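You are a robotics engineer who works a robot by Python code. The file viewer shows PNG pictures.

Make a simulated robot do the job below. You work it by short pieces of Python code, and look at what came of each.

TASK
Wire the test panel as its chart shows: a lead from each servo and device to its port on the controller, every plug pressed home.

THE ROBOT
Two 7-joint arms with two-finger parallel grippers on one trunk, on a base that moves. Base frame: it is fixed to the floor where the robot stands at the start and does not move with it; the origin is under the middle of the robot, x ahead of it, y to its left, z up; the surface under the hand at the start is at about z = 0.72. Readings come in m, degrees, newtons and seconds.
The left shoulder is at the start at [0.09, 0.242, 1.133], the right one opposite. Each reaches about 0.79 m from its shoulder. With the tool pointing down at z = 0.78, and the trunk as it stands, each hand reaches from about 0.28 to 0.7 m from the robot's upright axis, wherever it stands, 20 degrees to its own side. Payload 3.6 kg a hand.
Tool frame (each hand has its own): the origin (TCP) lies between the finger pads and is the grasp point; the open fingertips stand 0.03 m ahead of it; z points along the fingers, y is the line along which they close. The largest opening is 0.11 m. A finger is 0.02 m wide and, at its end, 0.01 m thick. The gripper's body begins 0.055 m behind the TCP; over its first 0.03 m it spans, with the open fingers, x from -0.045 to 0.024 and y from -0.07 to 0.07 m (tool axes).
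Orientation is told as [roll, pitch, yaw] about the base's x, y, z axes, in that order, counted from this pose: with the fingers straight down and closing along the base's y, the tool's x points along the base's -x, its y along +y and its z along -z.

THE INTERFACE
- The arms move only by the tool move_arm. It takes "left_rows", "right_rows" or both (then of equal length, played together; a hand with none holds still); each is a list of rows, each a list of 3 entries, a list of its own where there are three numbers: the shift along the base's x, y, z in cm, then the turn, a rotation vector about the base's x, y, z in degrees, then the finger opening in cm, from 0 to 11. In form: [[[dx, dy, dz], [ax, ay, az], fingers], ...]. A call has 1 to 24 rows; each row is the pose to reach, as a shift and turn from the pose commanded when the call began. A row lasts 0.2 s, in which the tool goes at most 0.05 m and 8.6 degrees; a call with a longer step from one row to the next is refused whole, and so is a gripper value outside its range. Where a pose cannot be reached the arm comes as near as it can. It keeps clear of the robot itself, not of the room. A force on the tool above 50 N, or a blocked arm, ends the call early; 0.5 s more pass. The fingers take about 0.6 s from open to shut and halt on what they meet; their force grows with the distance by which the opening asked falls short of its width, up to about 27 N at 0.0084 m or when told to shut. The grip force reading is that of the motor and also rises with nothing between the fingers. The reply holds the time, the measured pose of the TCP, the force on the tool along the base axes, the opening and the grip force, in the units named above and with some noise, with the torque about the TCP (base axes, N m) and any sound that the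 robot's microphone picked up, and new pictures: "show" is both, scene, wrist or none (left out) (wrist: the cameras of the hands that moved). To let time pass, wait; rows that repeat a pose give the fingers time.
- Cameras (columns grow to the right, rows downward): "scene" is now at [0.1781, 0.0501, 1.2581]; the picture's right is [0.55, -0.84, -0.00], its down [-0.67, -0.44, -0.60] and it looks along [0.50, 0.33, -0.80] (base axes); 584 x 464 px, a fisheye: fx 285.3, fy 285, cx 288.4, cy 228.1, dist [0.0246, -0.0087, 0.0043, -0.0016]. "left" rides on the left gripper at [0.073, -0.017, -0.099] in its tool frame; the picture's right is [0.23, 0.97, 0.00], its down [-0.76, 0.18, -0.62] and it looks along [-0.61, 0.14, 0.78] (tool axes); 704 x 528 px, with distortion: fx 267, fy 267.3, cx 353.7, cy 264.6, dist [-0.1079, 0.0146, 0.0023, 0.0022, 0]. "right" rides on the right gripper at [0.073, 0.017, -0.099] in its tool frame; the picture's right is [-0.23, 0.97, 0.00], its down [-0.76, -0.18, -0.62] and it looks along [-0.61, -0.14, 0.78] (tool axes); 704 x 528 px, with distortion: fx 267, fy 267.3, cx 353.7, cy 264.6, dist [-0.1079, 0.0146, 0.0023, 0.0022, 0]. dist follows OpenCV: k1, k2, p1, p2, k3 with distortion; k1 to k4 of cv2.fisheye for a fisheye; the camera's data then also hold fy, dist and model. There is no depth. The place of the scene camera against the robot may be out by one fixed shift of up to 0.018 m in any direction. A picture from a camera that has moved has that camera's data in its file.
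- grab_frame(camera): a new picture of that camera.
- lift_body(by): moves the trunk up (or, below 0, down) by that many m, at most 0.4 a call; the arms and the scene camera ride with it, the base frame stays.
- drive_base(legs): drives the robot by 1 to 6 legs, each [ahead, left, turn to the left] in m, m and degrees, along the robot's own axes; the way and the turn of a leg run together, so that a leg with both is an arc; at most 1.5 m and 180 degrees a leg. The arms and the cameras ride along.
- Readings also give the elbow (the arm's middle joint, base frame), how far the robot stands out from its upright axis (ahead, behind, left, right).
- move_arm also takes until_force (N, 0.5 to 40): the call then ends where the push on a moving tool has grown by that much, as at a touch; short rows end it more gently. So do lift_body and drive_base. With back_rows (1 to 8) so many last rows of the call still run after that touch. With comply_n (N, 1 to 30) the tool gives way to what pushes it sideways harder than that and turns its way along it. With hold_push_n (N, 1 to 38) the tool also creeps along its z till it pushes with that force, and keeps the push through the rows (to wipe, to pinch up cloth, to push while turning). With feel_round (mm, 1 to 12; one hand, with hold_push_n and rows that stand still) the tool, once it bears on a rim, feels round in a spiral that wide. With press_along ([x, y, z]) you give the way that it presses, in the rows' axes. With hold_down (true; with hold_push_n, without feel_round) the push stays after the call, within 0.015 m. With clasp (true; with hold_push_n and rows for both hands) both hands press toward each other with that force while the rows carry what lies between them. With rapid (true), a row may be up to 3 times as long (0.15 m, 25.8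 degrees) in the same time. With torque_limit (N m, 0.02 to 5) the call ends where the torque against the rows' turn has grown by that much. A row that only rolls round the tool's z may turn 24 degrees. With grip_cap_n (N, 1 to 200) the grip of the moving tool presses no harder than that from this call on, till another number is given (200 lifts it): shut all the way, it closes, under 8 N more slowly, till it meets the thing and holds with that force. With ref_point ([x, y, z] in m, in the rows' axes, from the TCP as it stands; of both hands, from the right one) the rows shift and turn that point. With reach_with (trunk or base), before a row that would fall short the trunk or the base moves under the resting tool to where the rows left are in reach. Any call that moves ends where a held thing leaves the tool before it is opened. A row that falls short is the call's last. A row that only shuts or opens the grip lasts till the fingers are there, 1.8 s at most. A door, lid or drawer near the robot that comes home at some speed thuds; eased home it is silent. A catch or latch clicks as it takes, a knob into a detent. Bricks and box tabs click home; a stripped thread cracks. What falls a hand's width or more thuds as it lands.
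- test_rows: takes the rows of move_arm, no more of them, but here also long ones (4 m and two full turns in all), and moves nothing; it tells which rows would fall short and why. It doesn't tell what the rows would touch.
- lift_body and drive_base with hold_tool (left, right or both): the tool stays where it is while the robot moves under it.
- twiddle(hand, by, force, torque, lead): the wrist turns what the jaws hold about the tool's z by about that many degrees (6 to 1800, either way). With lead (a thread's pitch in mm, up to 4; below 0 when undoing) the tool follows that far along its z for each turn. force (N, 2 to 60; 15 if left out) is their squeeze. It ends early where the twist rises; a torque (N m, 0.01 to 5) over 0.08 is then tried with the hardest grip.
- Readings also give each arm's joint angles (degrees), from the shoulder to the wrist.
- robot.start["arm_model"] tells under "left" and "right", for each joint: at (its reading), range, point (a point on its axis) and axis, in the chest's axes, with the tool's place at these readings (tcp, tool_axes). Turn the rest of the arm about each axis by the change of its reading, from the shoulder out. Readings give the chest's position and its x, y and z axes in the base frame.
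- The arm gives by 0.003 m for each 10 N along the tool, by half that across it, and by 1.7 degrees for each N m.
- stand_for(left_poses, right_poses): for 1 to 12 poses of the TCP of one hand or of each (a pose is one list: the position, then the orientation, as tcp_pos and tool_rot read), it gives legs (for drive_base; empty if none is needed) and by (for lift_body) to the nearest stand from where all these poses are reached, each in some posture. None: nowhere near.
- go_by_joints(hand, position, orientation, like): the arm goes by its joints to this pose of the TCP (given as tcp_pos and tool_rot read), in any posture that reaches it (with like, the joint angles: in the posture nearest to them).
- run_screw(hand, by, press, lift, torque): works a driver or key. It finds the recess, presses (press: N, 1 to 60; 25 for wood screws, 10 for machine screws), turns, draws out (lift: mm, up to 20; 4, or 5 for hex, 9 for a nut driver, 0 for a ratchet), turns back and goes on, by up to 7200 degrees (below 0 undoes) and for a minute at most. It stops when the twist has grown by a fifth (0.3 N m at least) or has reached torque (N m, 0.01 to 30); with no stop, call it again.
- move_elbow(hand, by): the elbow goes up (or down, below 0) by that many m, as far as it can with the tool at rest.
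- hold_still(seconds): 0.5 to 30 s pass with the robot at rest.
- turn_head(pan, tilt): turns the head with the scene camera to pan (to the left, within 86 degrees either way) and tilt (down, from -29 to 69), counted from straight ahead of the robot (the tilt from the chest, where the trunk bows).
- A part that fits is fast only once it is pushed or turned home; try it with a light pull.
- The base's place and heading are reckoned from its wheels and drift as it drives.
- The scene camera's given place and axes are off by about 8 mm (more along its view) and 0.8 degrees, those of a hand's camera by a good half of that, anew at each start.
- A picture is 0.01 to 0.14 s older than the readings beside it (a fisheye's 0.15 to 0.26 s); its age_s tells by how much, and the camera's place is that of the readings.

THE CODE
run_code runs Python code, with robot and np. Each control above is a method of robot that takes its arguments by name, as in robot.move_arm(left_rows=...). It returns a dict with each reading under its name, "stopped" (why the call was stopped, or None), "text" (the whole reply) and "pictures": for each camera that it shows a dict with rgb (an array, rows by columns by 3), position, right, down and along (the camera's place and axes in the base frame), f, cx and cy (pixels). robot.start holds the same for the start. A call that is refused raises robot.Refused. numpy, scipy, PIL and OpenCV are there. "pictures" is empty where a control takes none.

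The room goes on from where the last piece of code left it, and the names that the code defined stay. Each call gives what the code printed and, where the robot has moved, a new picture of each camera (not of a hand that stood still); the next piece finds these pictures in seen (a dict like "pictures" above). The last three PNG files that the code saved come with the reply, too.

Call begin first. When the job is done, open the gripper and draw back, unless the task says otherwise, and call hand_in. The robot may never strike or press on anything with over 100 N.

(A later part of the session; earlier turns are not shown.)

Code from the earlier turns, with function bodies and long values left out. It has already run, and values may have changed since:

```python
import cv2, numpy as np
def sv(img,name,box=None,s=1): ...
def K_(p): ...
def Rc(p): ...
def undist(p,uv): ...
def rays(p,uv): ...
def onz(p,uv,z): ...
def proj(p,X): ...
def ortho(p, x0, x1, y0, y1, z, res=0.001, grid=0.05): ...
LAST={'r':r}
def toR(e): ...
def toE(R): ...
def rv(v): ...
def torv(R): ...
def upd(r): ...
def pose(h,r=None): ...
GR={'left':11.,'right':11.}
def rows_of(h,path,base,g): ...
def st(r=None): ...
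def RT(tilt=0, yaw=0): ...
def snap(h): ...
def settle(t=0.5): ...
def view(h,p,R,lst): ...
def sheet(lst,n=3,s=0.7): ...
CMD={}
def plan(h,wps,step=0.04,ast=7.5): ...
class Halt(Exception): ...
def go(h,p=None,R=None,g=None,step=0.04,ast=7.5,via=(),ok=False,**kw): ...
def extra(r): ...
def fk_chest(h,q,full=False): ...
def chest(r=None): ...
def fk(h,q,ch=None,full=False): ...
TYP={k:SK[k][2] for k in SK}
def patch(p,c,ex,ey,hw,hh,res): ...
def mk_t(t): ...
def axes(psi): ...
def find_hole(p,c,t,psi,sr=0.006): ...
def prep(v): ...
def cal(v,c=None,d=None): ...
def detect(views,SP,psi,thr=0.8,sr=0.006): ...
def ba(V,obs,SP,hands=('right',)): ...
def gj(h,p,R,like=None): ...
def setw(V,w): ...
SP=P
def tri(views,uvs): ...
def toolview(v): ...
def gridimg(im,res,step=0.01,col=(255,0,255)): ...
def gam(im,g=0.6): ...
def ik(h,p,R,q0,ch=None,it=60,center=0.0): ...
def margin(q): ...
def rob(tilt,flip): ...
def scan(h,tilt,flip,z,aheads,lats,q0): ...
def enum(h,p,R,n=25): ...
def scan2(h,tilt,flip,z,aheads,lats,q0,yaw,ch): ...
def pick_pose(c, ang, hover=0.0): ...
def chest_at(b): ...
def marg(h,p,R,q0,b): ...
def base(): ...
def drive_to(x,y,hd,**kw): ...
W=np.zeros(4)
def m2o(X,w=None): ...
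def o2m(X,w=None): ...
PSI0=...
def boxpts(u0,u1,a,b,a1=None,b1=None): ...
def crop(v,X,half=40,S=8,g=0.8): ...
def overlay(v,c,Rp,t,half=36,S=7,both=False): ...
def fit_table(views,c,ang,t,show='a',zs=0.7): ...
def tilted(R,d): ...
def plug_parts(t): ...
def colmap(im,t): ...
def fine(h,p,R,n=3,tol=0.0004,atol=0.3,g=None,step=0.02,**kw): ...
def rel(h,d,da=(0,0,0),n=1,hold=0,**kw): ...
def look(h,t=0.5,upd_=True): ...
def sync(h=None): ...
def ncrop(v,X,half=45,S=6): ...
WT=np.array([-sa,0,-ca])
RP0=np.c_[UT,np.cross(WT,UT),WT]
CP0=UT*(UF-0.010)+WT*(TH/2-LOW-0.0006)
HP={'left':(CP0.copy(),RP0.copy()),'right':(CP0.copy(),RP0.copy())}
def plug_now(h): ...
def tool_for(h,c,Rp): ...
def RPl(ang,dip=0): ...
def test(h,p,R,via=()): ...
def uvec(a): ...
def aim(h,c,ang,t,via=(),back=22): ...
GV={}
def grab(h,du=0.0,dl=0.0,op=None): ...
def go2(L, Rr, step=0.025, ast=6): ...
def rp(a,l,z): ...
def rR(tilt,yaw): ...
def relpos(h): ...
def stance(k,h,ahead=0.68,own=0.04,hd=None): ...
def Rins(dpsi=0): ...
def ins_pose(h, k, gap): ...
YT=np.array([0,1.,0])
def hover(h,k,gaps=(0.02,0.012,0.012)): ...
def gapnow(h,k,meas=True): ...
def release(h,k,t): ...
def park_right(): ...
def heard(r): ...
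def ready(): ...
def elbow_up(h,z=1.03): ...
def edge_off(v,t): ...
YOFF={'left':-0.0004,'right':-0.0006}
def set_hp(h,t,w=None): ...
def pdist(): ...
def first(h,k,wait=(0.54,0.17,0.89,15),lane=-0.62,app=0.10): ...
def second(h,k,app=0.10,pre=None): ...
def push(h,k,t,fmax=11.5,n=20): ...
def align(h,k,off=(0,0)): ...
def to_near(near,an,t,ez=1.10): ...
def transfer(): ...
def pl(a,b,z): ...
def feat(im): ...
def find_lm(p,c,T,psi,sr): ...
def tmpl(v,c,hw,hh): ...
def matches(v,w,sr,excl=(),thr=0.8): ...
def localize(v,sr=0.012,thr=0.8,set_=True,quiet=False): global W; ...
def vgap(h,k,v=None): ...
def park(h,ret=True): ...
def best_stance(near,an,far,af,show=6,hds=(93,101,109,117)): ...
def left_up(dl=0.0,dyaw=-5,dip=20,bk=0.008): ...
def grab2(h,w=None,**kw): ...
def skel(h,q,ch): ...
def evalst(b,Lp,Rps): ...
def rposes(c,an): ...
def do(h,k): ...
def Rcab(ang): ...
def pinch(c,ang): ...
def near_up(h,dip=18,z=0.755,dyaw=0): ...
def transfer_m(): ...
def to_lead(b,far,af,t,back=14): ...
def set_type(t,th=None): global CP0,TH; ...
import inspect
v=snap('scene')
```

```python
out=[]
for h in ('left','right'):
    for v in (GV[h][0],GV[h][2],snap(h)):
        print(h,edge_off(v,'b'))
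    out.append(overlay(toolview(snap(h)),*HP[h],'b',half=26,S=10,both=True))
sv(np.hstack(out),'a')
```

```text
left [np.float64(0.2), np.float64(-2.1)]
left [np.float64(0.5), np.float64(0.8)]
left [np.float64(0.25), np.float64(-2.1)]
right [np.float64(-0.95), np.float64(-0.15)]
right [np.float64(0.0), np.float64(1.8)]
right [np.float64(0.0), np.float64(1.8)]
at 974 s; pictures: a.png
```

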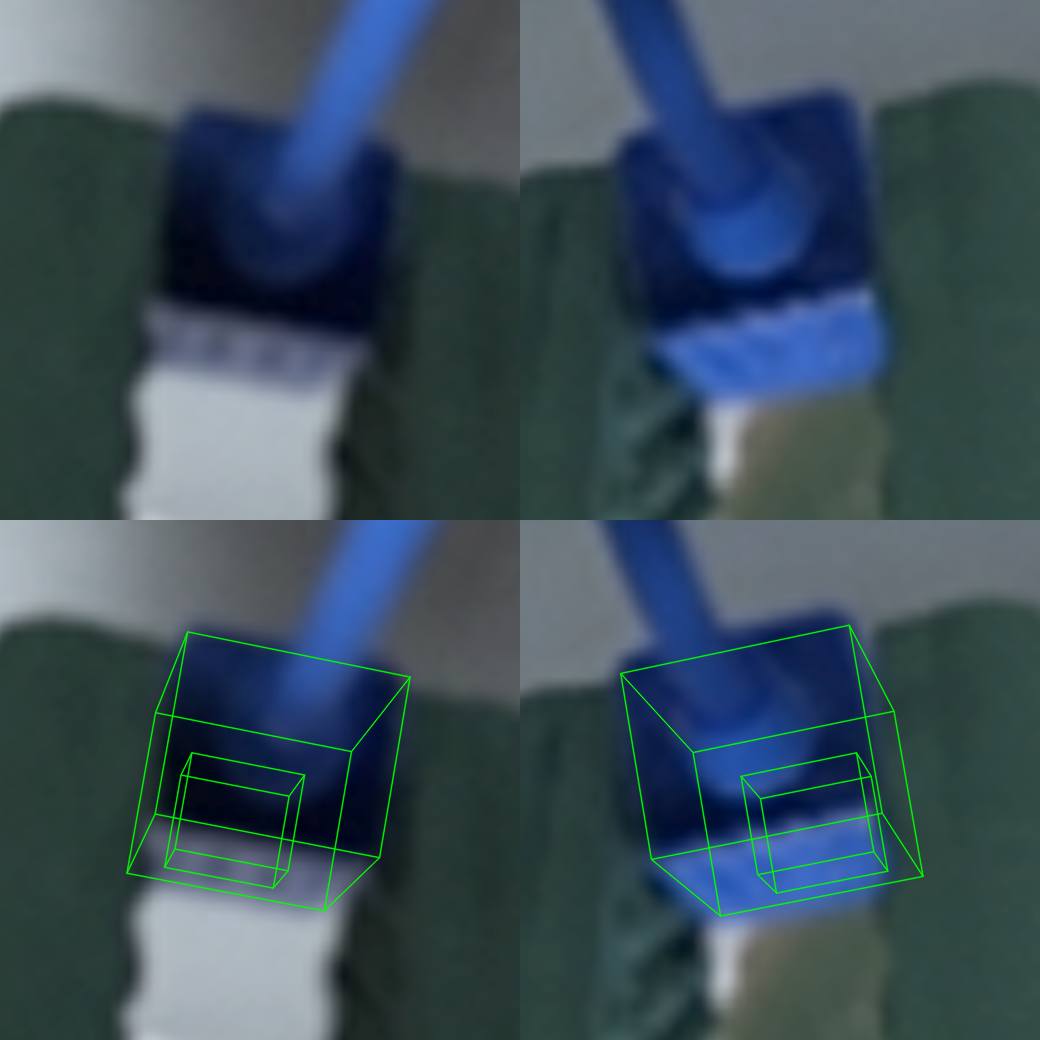

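```python
set_type('b',0.0108)
HP['left']=(CP0+YOFF['left']*YT+0.00025*WT,RP0.copy())
HP['right']=(CP0+YOFF['right']*YT+0.0005*WT,RP0@rv([0,-2.7,0]))
transfer()
sv(np.hstack([overlay(toolview(snap(h)),*HP[h],'b',half=26,S=10,both=True) for h in ('left','right')]),'b')
print(base(),pdist())
```

```text
[ 0.5517 -0.6283 95.5   ] 0.2605830653520192
at 990 s; pictures: scene, right, left, b.png
```

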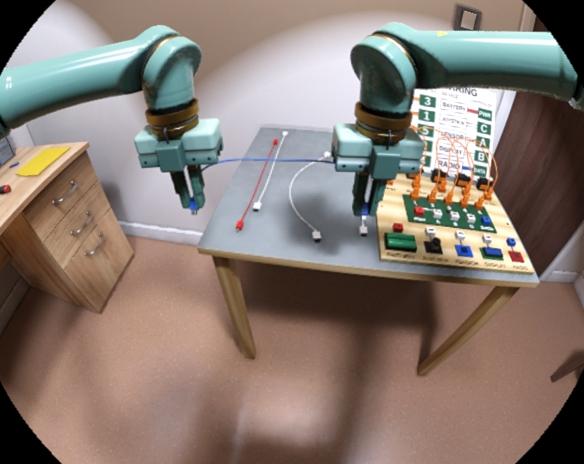

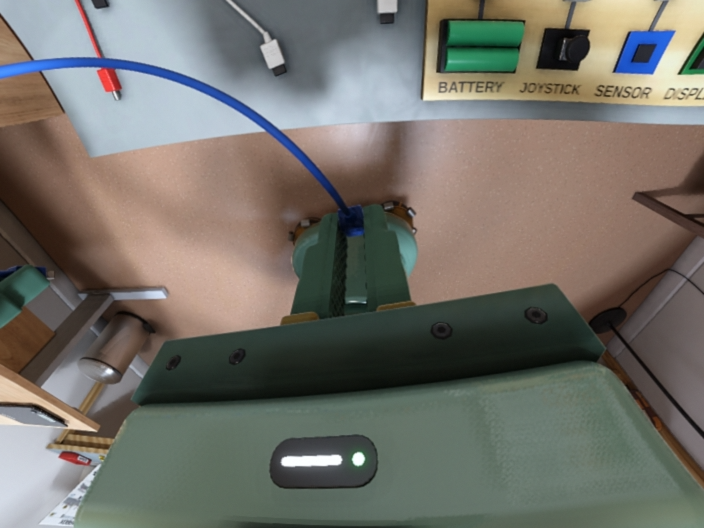

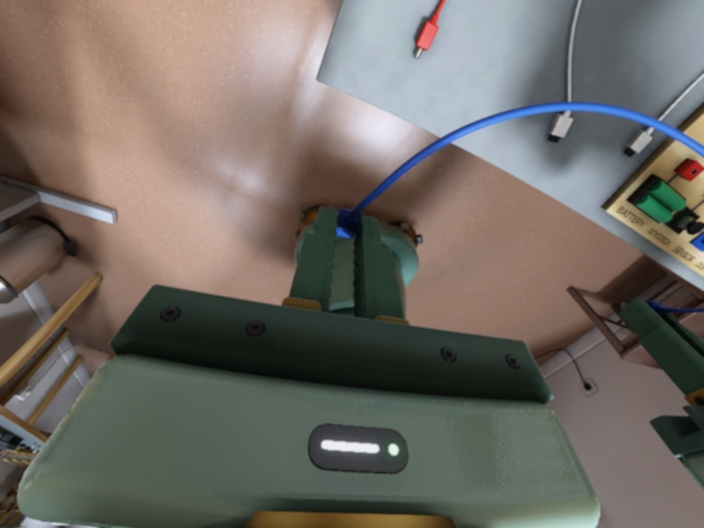

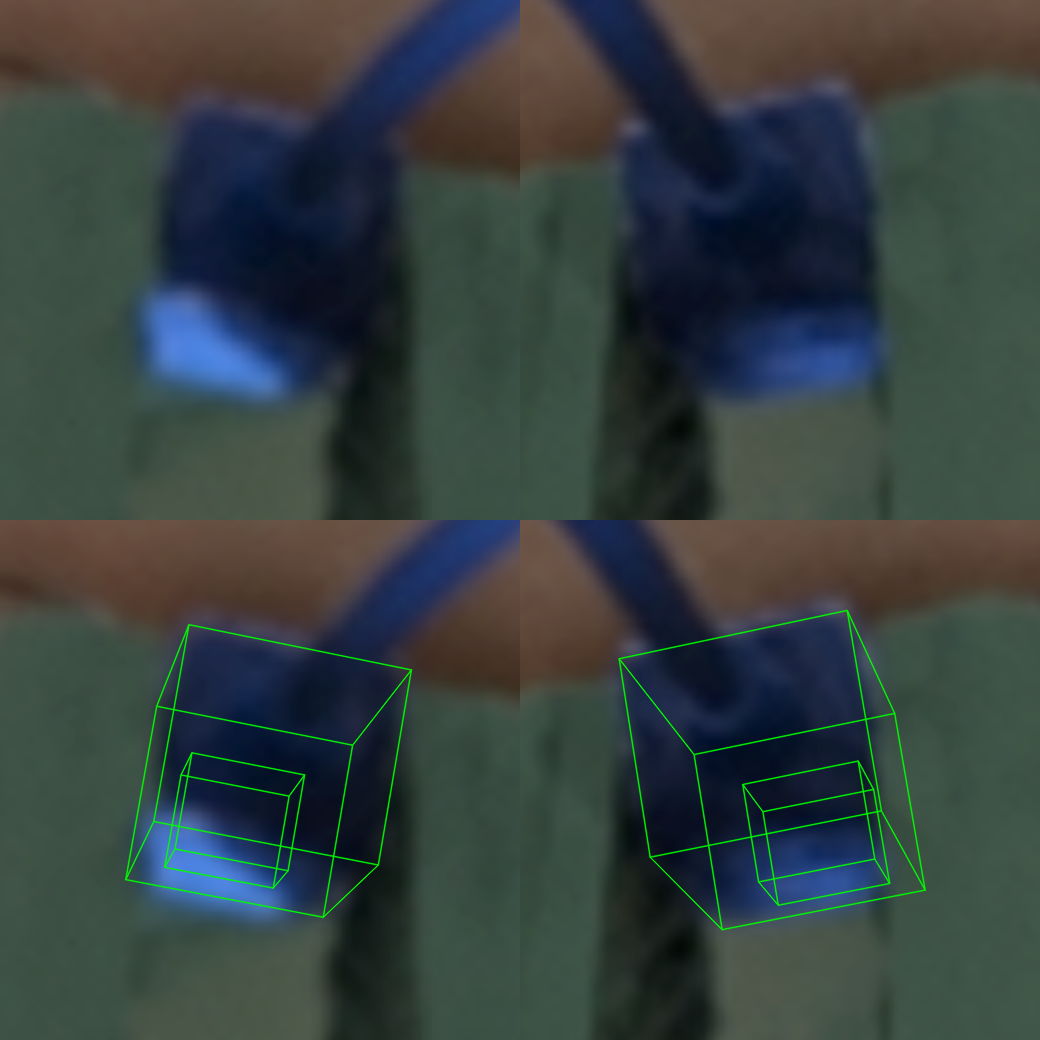

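```python
for h in ('left','right'): print(h,edge_off(snap(h),'b'),edge_off(snap(h),'b'))
first('left','DATA',lane=-0.64)
for h in ('left','right'): print(h,edge_off(snap(h),'b'),edge_off(snap(h),'b'))
```

```text
left [np.float64(0.55), np.float64(1.0)] [np.float64(0.55), np.float64(1.0)]
right [np.float64(0.15), np.float64(-1.7)] [np.float64(0.2), np.float64(-1.7)]
drive [0.9751, -0.6387, 86.3] 
drive [0.9829, -0.5854, 86.3] 
loc [-28.1  -0.2   0.3   1.7] [-0.19  0.02] n 26 med 0.08 max 0.3
loc [-28.7   0.6   0.6   1.8] [-0.04 -0.12] n 27 med 0.08 max 0.5
loc [-27.2   0.3   0.6   1.7] [-0.01  0.1 ] n 22 med 0.11 max 0.5
0.26425530156489235 [119.8, 12.9, -115.6, 91.8, -147.2, 74.2, 74.6] [0.29, -0.05, -0.02]
left [np.float64(-0.6), np.float64(0.95)] [np.float64(-0.6), np.float64(1.0)]
right [np.float64(-0.05), np.float64(0.4)] [np.float64(0.0), np.float64(0.45)]
at 1004 s; pictures: scene, right, left, a.png
```

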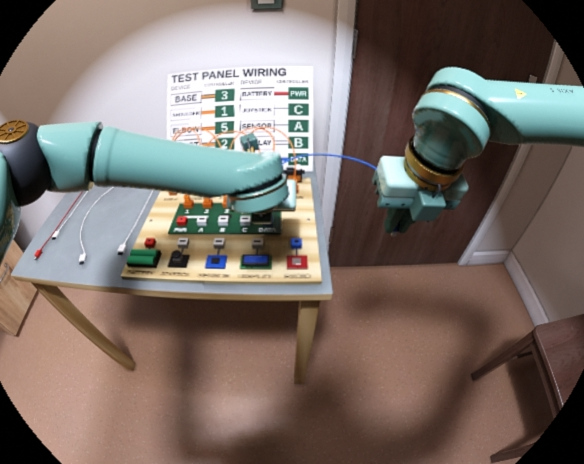

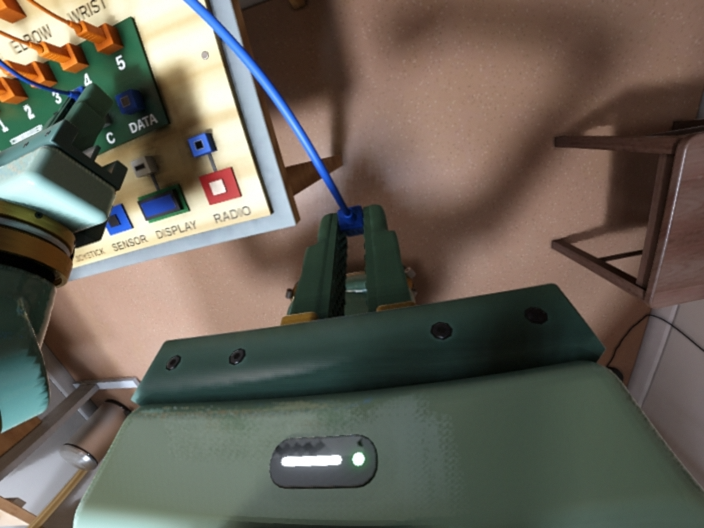

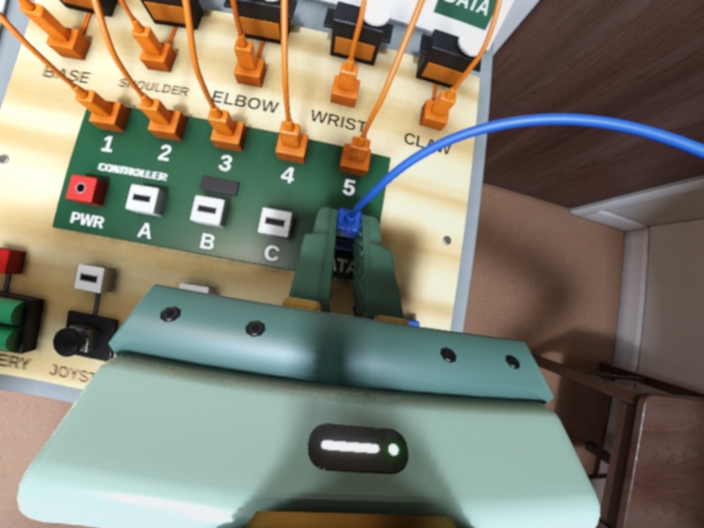

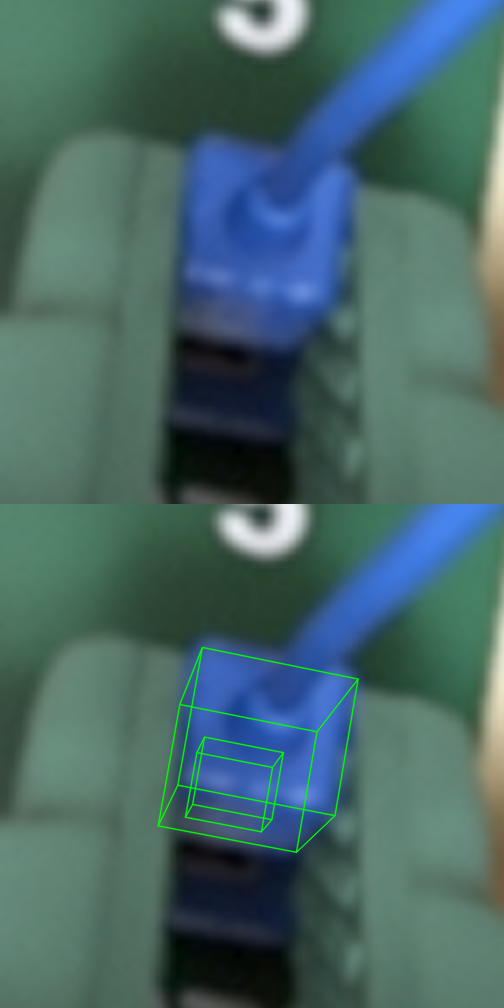

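```python
HP['left']=(CP0+YOFF['left']*YT+0.0003*WT,RP0.copy())
HP['right']=(CP0+YOFF['right']*YT+0.0004*WT,RP0@rv([0,-0.7,0]))
do('left','DATA'); park('left')
```

```text
loc [-27.5   0.3   0.5   1.8] [-0.09 -0.19] n 22 med 0.10 max 0.5
vgap [-0.2 -0.1 11.4] 22
STOPPED: stopped in row 5 (left hand): the force on the tool changed by as much as was asked; the commanded pose now lies on the row's line, as far along as the tool got
touch [-0.48 -1.45 -0.3 ] [0.2 0.2 9.9] []
0.6N@9.0 2.7N@7.9 4.4N@7.4 5.8N@6.9 6.8N@6.0 7.9N@5.7 9.5N@5.1 10.6N@4.8 7.8N@1.8* 9.7N@1.2 12.8N@1.2
ok True ['heard: snap'] [-2.58 -2.86 12.8 ] [ 0.1 -0.5  1.2]
unloaded [1.04, -0.59, 2.1]
open 0.0219 [0.51, -0.23, 0.38] .0]
.0]
at 1031 s; pictures: scene, left, a.png
```

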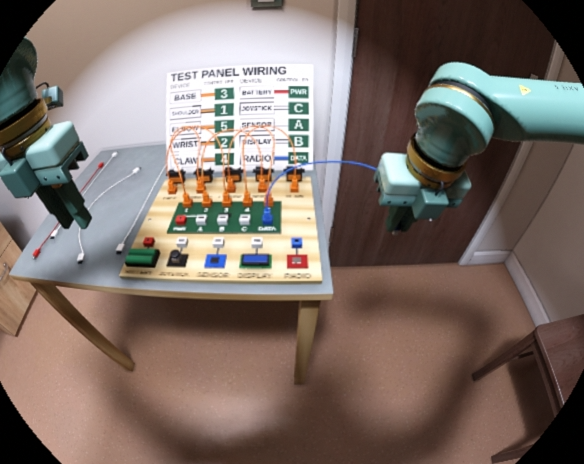

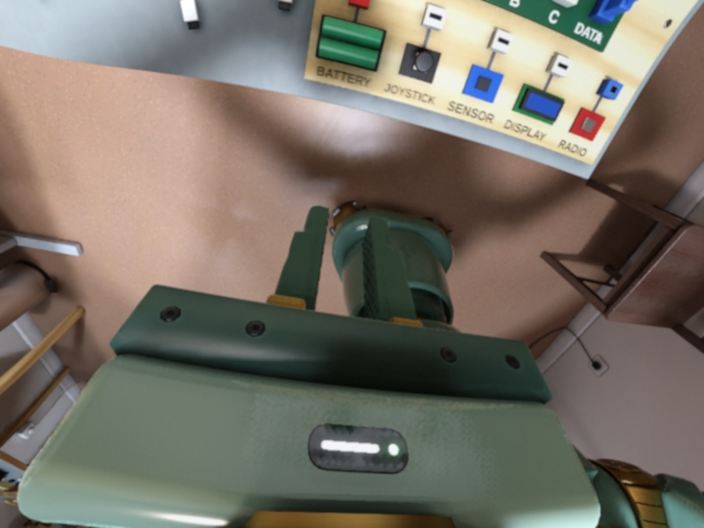

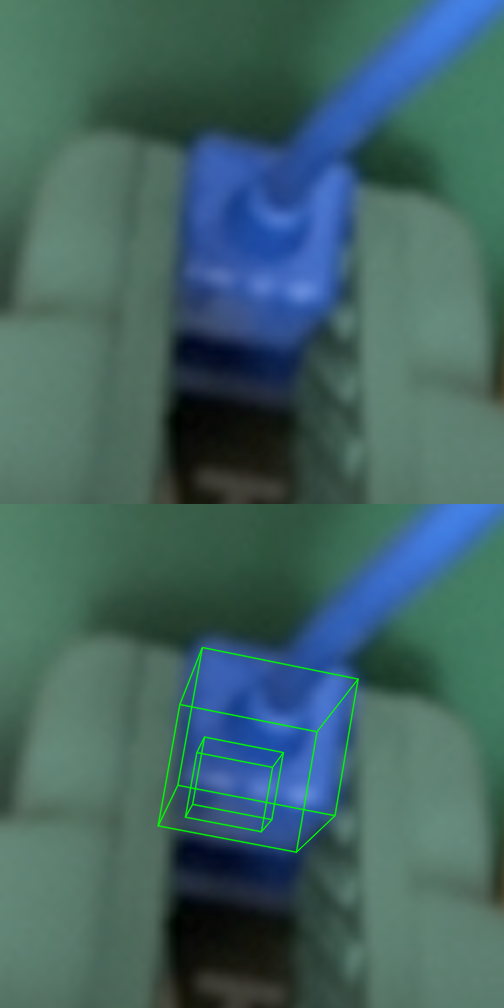

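```python
second('right','RADIO')
print(edge_off(snap('right'),'b'))
align('right','RADIO'); ok=push('right','RADIO','b',fmax=13)
```

```text
drive [0.9552, -0.6395, 86.3] 
loc [-26.1  -1.6  -0.1   1.7] [0.07 0.08] n 22 med 0.06 max 0.4
loc [-26.1  -0.7   0.    1.6] [-0.03 -0.05] n 25 med 0.08 max 0.7
loc [-26.3  -2.2  -0.1   1.8] [-0.03 -0.02] n 23 med 0.10 max 0.7
[128.8, 9.1, -126.8, 94.1, -139.7, 65.3, 85.7] [-0.09, -0.1, 0.02]
[np.float64(-0.3), np.float64(1.0)]
loc [-26.2  -0.4  -0.3   1.6] [-0.15 -0.06] n 22 med 0.09 max 0.7
vgap [-0.7  0.  10.8] 22
vgap [ 0.2  0.7 11.1] 22
vgap [ 0.2 -0.8 11.3] 22
vgap [ 0.2 -0.8 11.3] 22
STOPPED: stopped in row 9 (right hand): the force on the tool changed by as much as was asked; the commanded pose now lies on the row's line, as far along as the tool got
touch [-1.29  2.41 -0.64] [0.3 0.1 6. ] []
1.3N@5.9 2.2N@4.6 3.7N@4.1 5.4N@3.5 7.2N@2.6 8.3N@2.3 7.9N@2.2 9.7N@1.7 8.2N@-0.5 9.9N@-0.5 12.7N@-0.5 16.7N@-0.5
ok False [] [ 0.82 -2.36 16.67] [ 0.2  0.1 -0.5]
at 1059 s; pictures: scene, right, left, a.png
```

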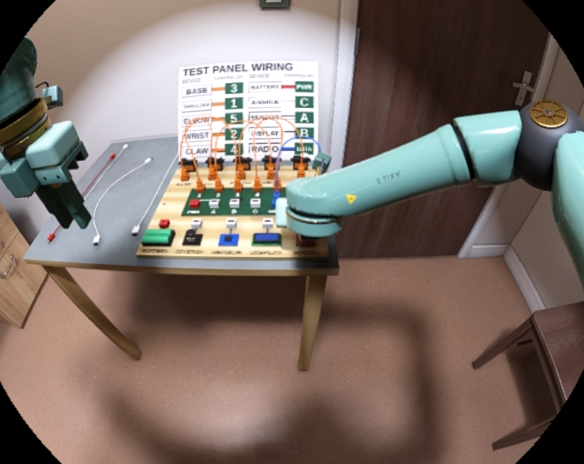

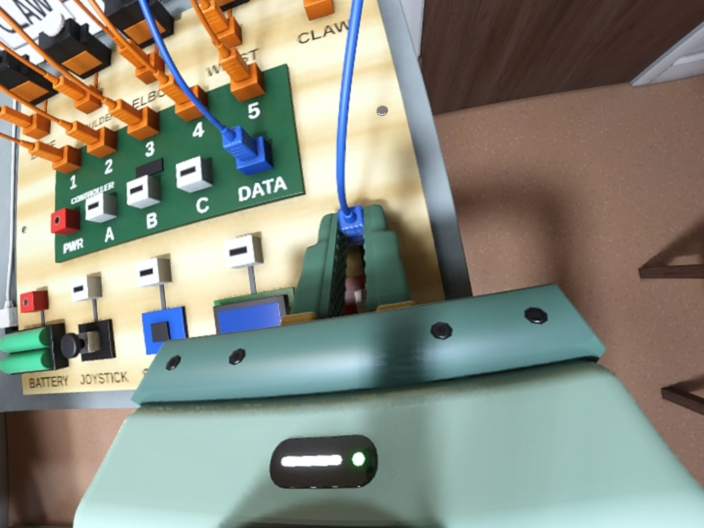

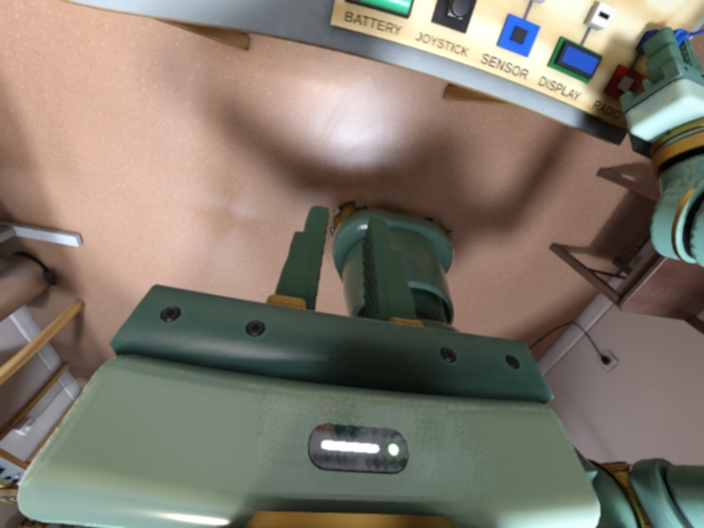

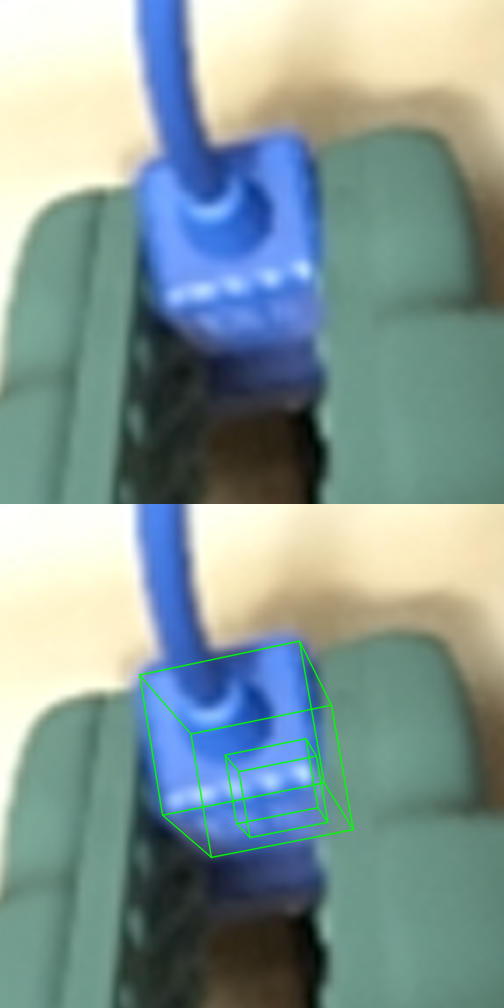

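```python
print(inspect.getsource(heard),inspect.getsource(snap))
release('right','RADIO','b')
v=look('right')
sv(np.hstack([crop(v,m2o(SP[k])+[0,0,0.005],36,7)[0] for k in ('DATA','RADIO')]),'a')
```

```text
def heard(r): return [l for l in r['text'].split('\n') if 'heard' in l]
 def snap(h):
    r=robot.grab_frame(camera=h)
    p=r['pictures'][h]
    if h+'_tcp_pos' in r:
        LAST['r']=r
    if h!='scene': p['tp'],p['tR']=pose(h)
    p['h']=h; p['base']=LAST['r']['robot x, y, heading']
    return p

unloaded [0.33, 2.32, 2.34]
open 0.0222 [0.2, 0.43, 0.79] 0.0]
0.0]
at 1065 s; pictures: scene, right, a.png
```

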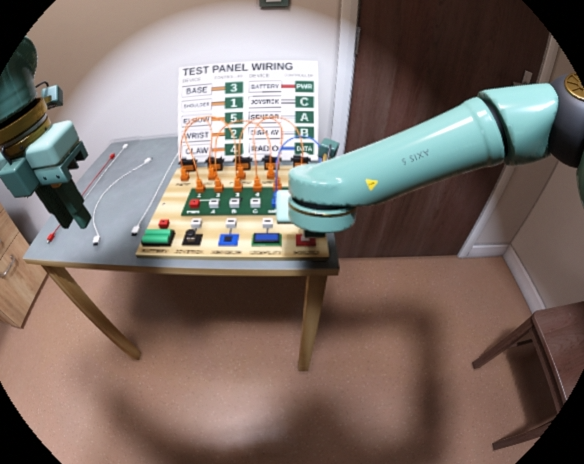

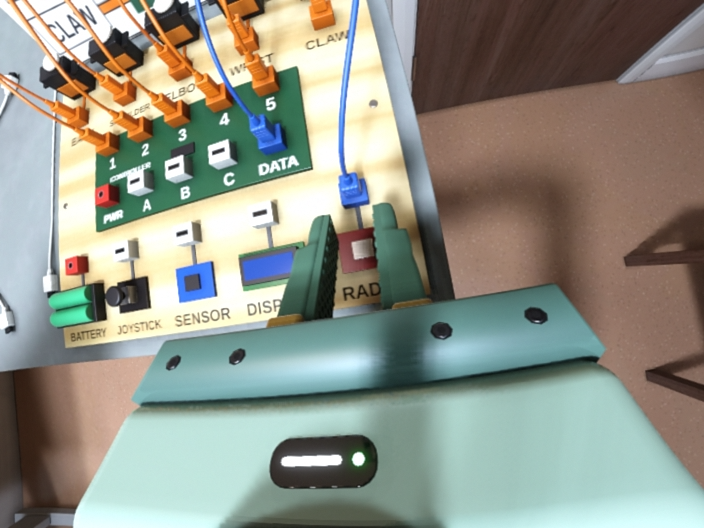

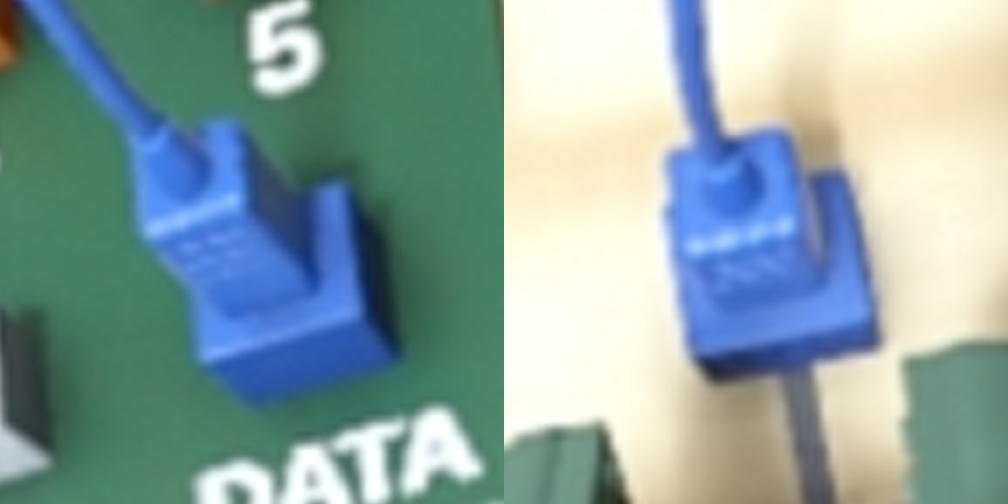

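```python
SND=[]
def snap(h):
    r=robot.grab_frame(camera=h)
    SND.extend([l for l in r['text'].split('\n') if 'heard' in l])
    p=r['pictures'][h]
    if h+'_tcp_pos' in r:
        LAST['r']=r
    if h!='scene': p['tp'],p['tR']=pose(h)
    p['h']=h; p['base']=LAST['r']['robot x, y, heading']
    return p
def heard(r):
    o=[l for l in r['text'].split('\n') if 'heard' in l]+SND[:]; SND.clear(); return o
print(robot.grab_frame(camera='right')['text'])
d=uvec(base()[2]); z=CMD['right'][1][:,2]
go('right',CMD['right'][0]-0.07*d,step=0.015)
v2=look('right'); localize(v2,0.005)
def seated(v,k,half=24,S=10):
    t=TYP[k]; set_type(t)
    return overlay(v,m2o(SP[k])+[0,0,0.010],Rins(),t,half=half,S=S,both=True)
sv(np.hstack([seated(v2,k) for k in ('DATA','RADIO')]),'a')
```

```text
taken
loc [-25.7  -1.1   0.1   1.8] [0.04 0.04] n 20 med 0.11 max 0.6
at 1067 s; pictures: scene, right, a.png
```

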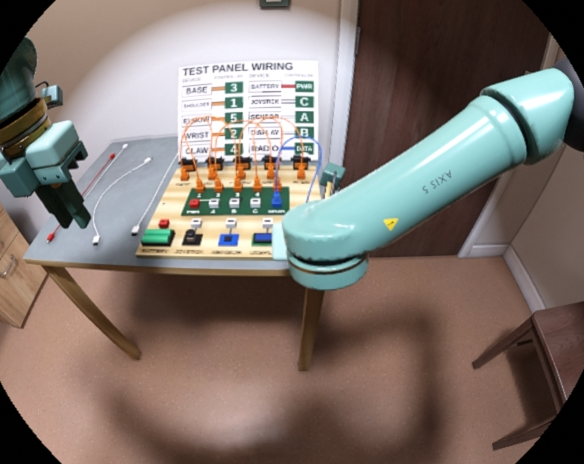

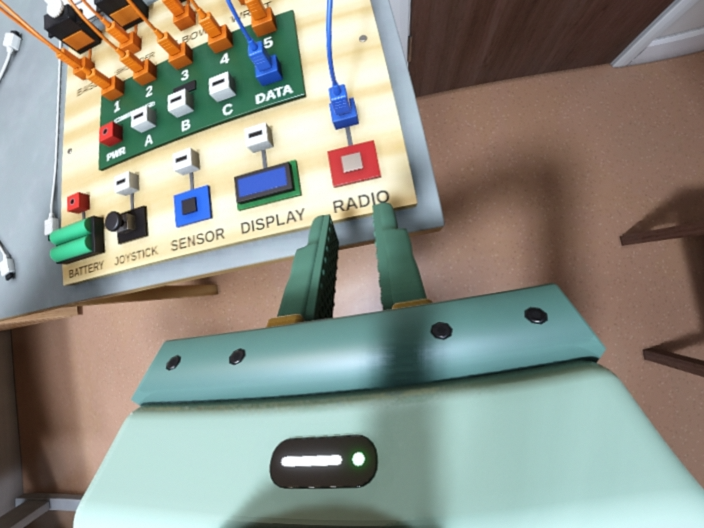

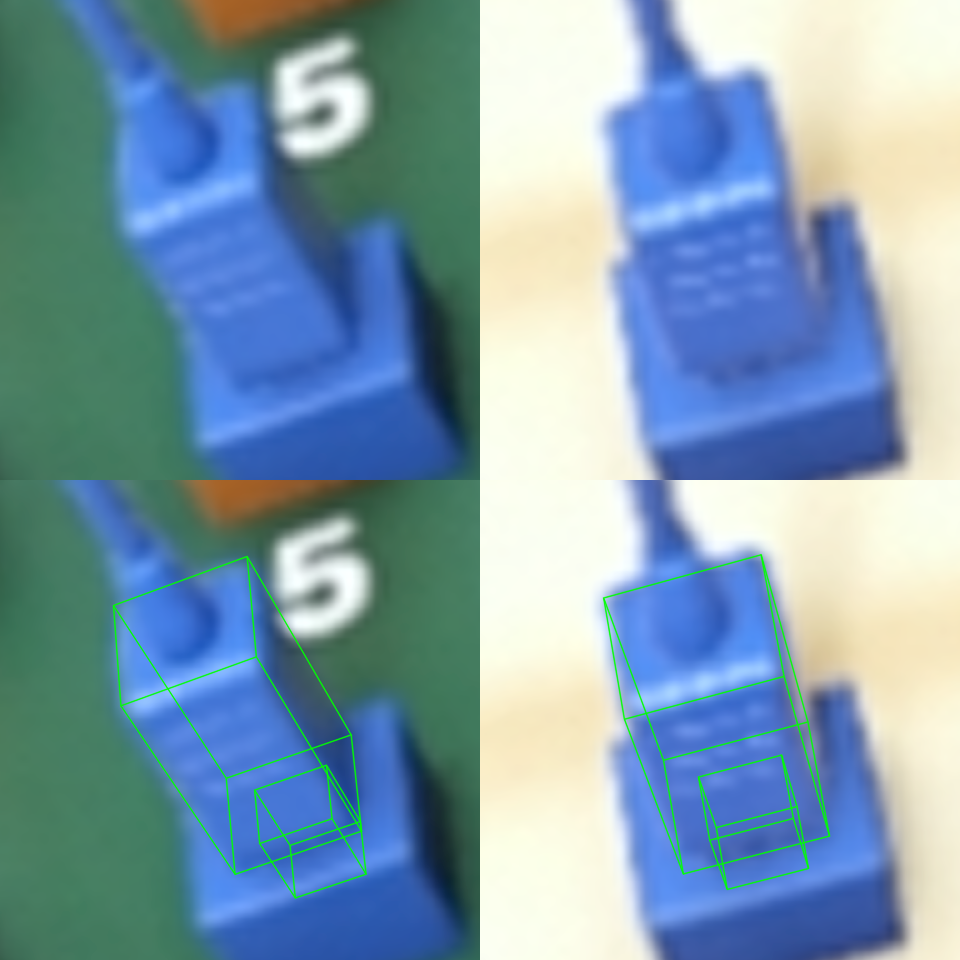

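```python
park('right',ret=False)
go2([(rp(0.52,0.20,0.97),rR(5,90)),(rp(0.52,0.18,0.97),rR(10,5))],[(rp(0.46,-0.27,1.0),rR(0,180)),(rp(0.42,-0.30,1.0),rR(-10,180))],step=0.04,ast=8)
s=m2o(SP['RADIO']); d=uvec(base()[2]); l=np.cross([0,0,1],d)
p=s*[1,1,0]-0.07*d+0.02*l+[0,0,0.795]
print(test('left',p,rR(50,0)))
print(test('left',p,rR(40,0)))
```

```text
every row is in reach
every row is in reach
at 1075 s; pictures: scene, right, left
```

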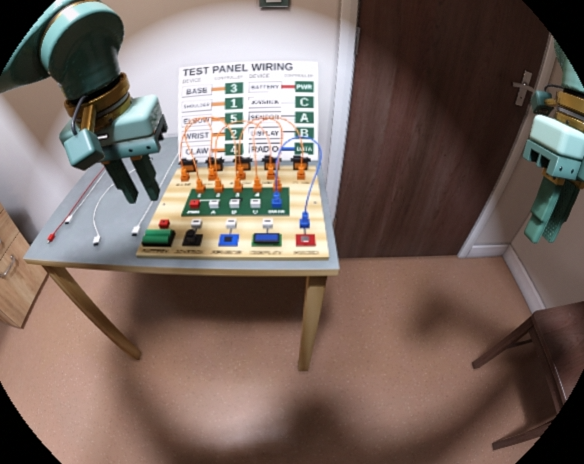

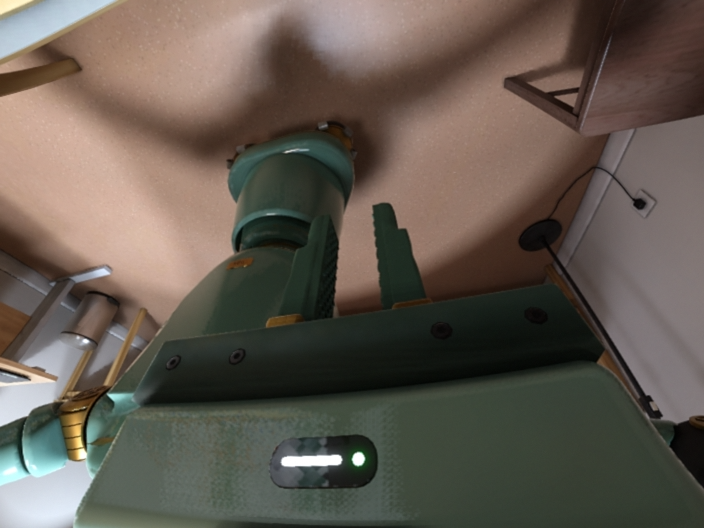

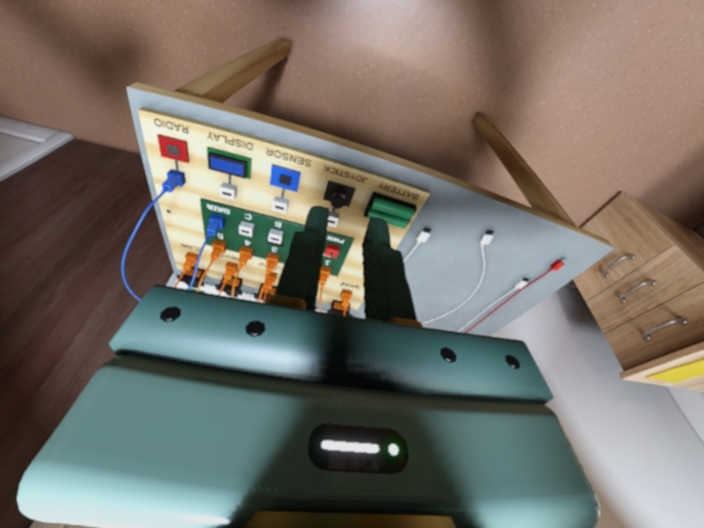

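```python
go('left',p-0.03*d+[0,0,0.06],rR(48,0),g=7,step=0.03)
localize(look('left'))
s=m2o(SP['RADIO']); p=s*[1,1,0]-0.06*d+0.015*l+[0,0,0.797]
go('left',p,rR(50,0),step=0.012,until_force=4)
v3=look('left'); localize(v3,0.005)
sv(np.hstack([seated(v3,k,30,8) for k in ('DATA','RADIO')]),'a')
print(v3['position'],LAST['r']['left_elbow'])
```

```text
loc [-26.8  -0.7   1.3   1.8] [-0.05 -0.05] n 4 med 0.06 max 0.1
no landmarks
[ 1.0325 -0.1466  0.8035] [0.7778, -0.1826, 1.0807]
at 1081 s; pictures: scene, left, a.png
```

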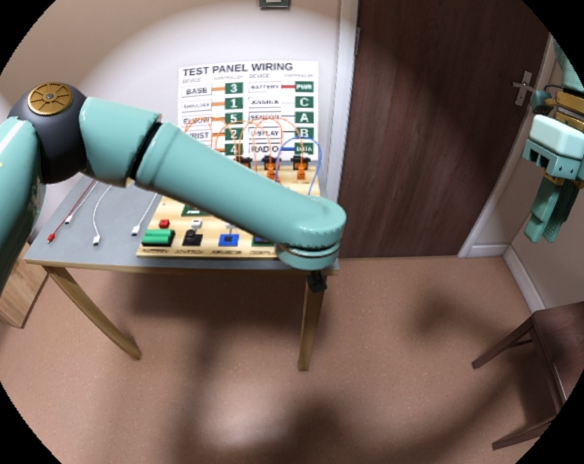

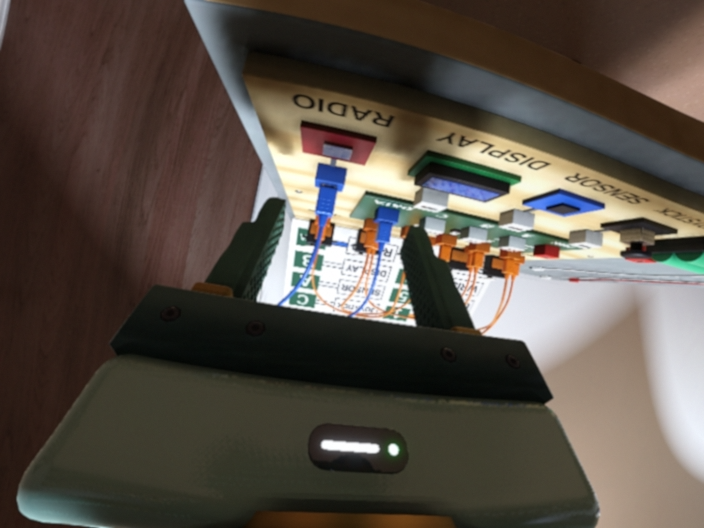

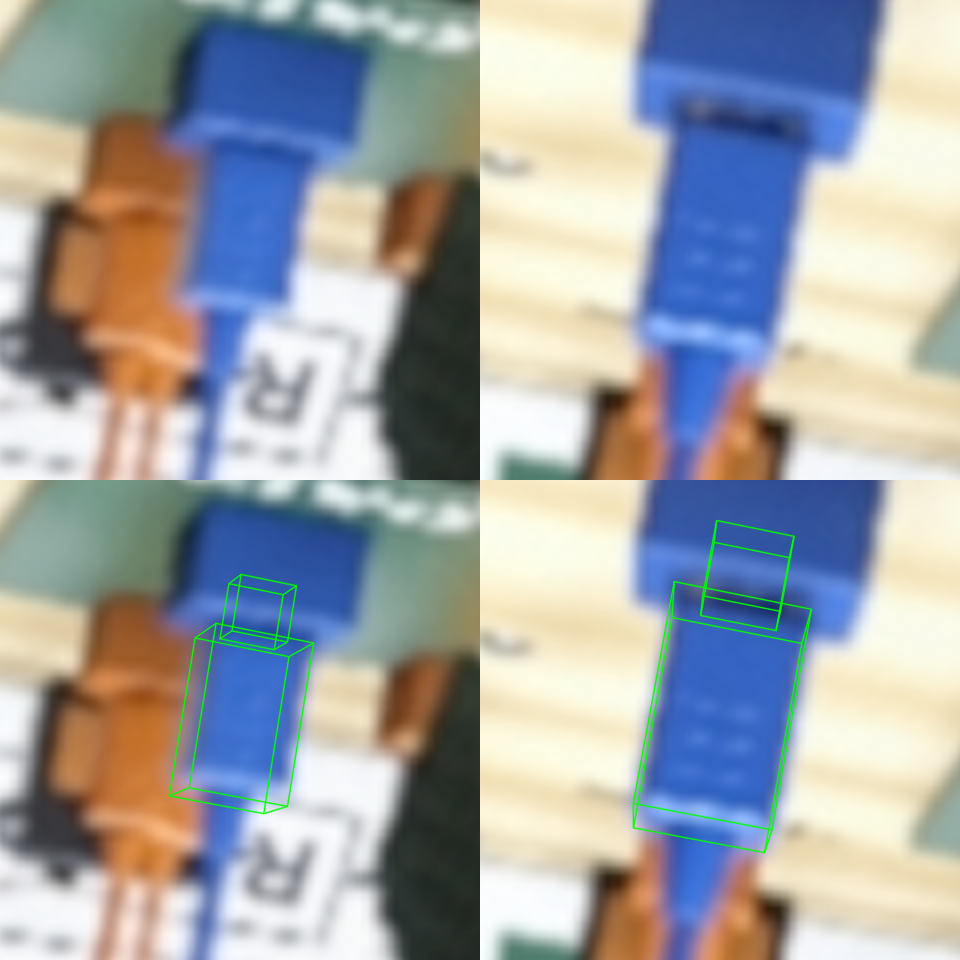

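```python
go('left',p-0.06*d+[0,0,0.06],rR(48,0),g=4.5,step=0.02)
go('left',rp(0.50,0.22,0.97),rR(10,5))
k='RADIO'; h='right'
HP['right']=(CP0+YOFF['right']*YT+0.0003*WT,RP0.copy())
p,R=ins_pose(h,k,0.004); z=R[:,2]
go(h,p-0.057*z-0.04*d+[0,0,0.02],R,g=2.4,via=[(rp(0.50,-0.12,0.95),rR(20,180))],step=0.03); localize(look(h),0.006)
p,R=ins_pose(h,k,0.004); go(h,p-0.05*z,R,step=0.015); localize(look(h),0.005)
p,R=ins_pose(h,k,0.004); go(h,p-0.015*z,R,step=0.01,until_force=3); localize(look(h),0.005)
p,R=ins_pose(h,k,0.004); go(h,p,R,step=0.005,until_force=3); settle()
for i in range(4):
    e,n=vgap(h,k); print(e,n); e=e-[0,0,4]
    if np.linalg.norm(e[:2])<0.5 or i==3: break
    rel(h,rv([0,0,PSI0+W[3]])@(-0.8*e/1000)); settle()
sv(overlay(toolview(snap(h)),*HP[h],'b',both=True),'a')
```

```text
loc [-27.1  -0.3  -0.3   1.9] [-0.09  0.07] n 24 med 0.09 max 0.4
loc [-26.   -1.3   0.5   1.7] [ 0.03 -0.27] n 23 med 0.09 max 0.4
loc [-26.3  -0.   -0.2   1.6] [0.03 0.08] n 23 med 0.10 max 0.6
[-1.9  0.8  4.4] 23
[ 0.  -0.6  3.5] 23
[ 1.  -0.   3.9] 23
[-0.2  0.5  4. ] 23
at 1097 s; pictures: scene, right, left, a.png
```

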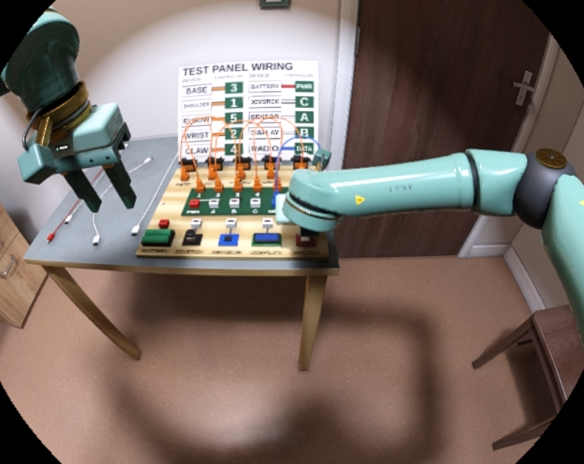

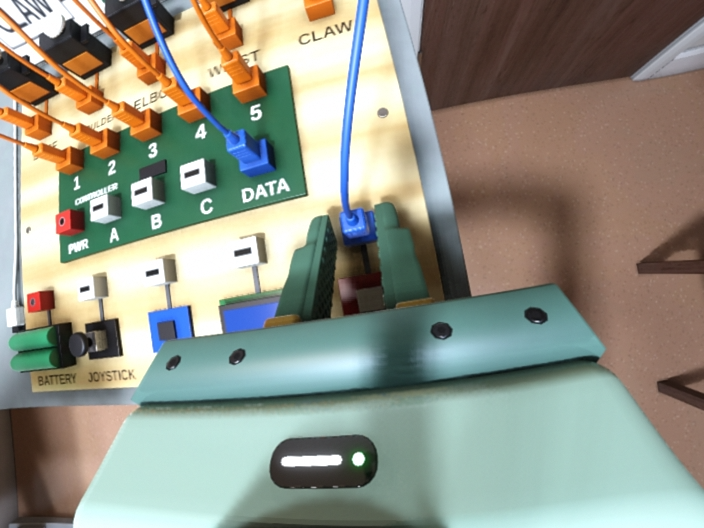

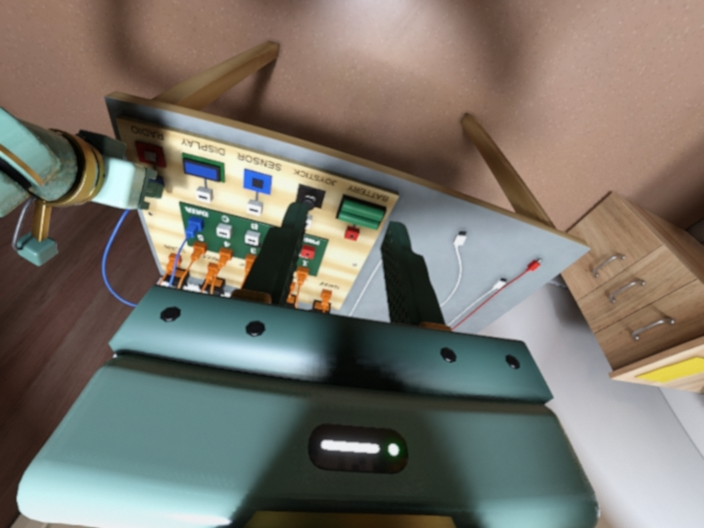

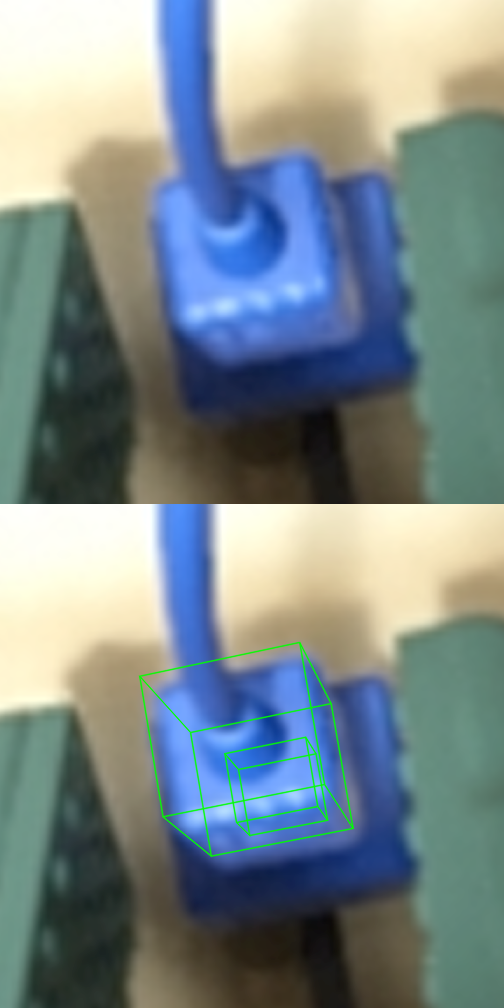

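```python
def push2(h,k,fmax=13,n=14,dz=0.0010):
    snd=[];log=[]; ok=False
    F=np.array(settle()[h+'_mean force'])
    for i in range(n):
        d=np.r_[np.clip(F[:2]*0.00008,-0.0004,0.0004),-dz]
        r=rel(h,d,hold=4); F=np.array(r[h+'_mean force']); g=vgap(h,k)[0]; s=heard(r); snd+=s; log.append('%.1fN@%.1f%s'%(F[2],g[2],'*' if s else ''))
        if F[2]>fmax and snd: ok=True; break
        if F[2]>fmax+4 or np.linalg.norm(F[:2])>7: break
    print(' '.join(log)); print(ok,snd,F,g); return ok
GR[h]=0; r=rel(h,[0,0,0],hold=4); print(r[h+'_finger_gap'],r[h+'_mean force'],heard(r))
ok=push2(h,k)
sv(overlay(toolview(snap(h)),*HP[h],'b',both=True),'a')
```

```text
0.0121 [0.18, -0.28, 0.05] []
1.8N@4.2 4.0N@4.2 7.7N@3.9* 7.7N@3.0 8.5N@2.6 9.0N@2.5 11.1N@2.5 13.4N@2.6
True ['heard: snap'] [-0.71 -1.26 13.41] [0.  0.8 2.6]
at 1108 s; pictures: scene, right, a.png
```

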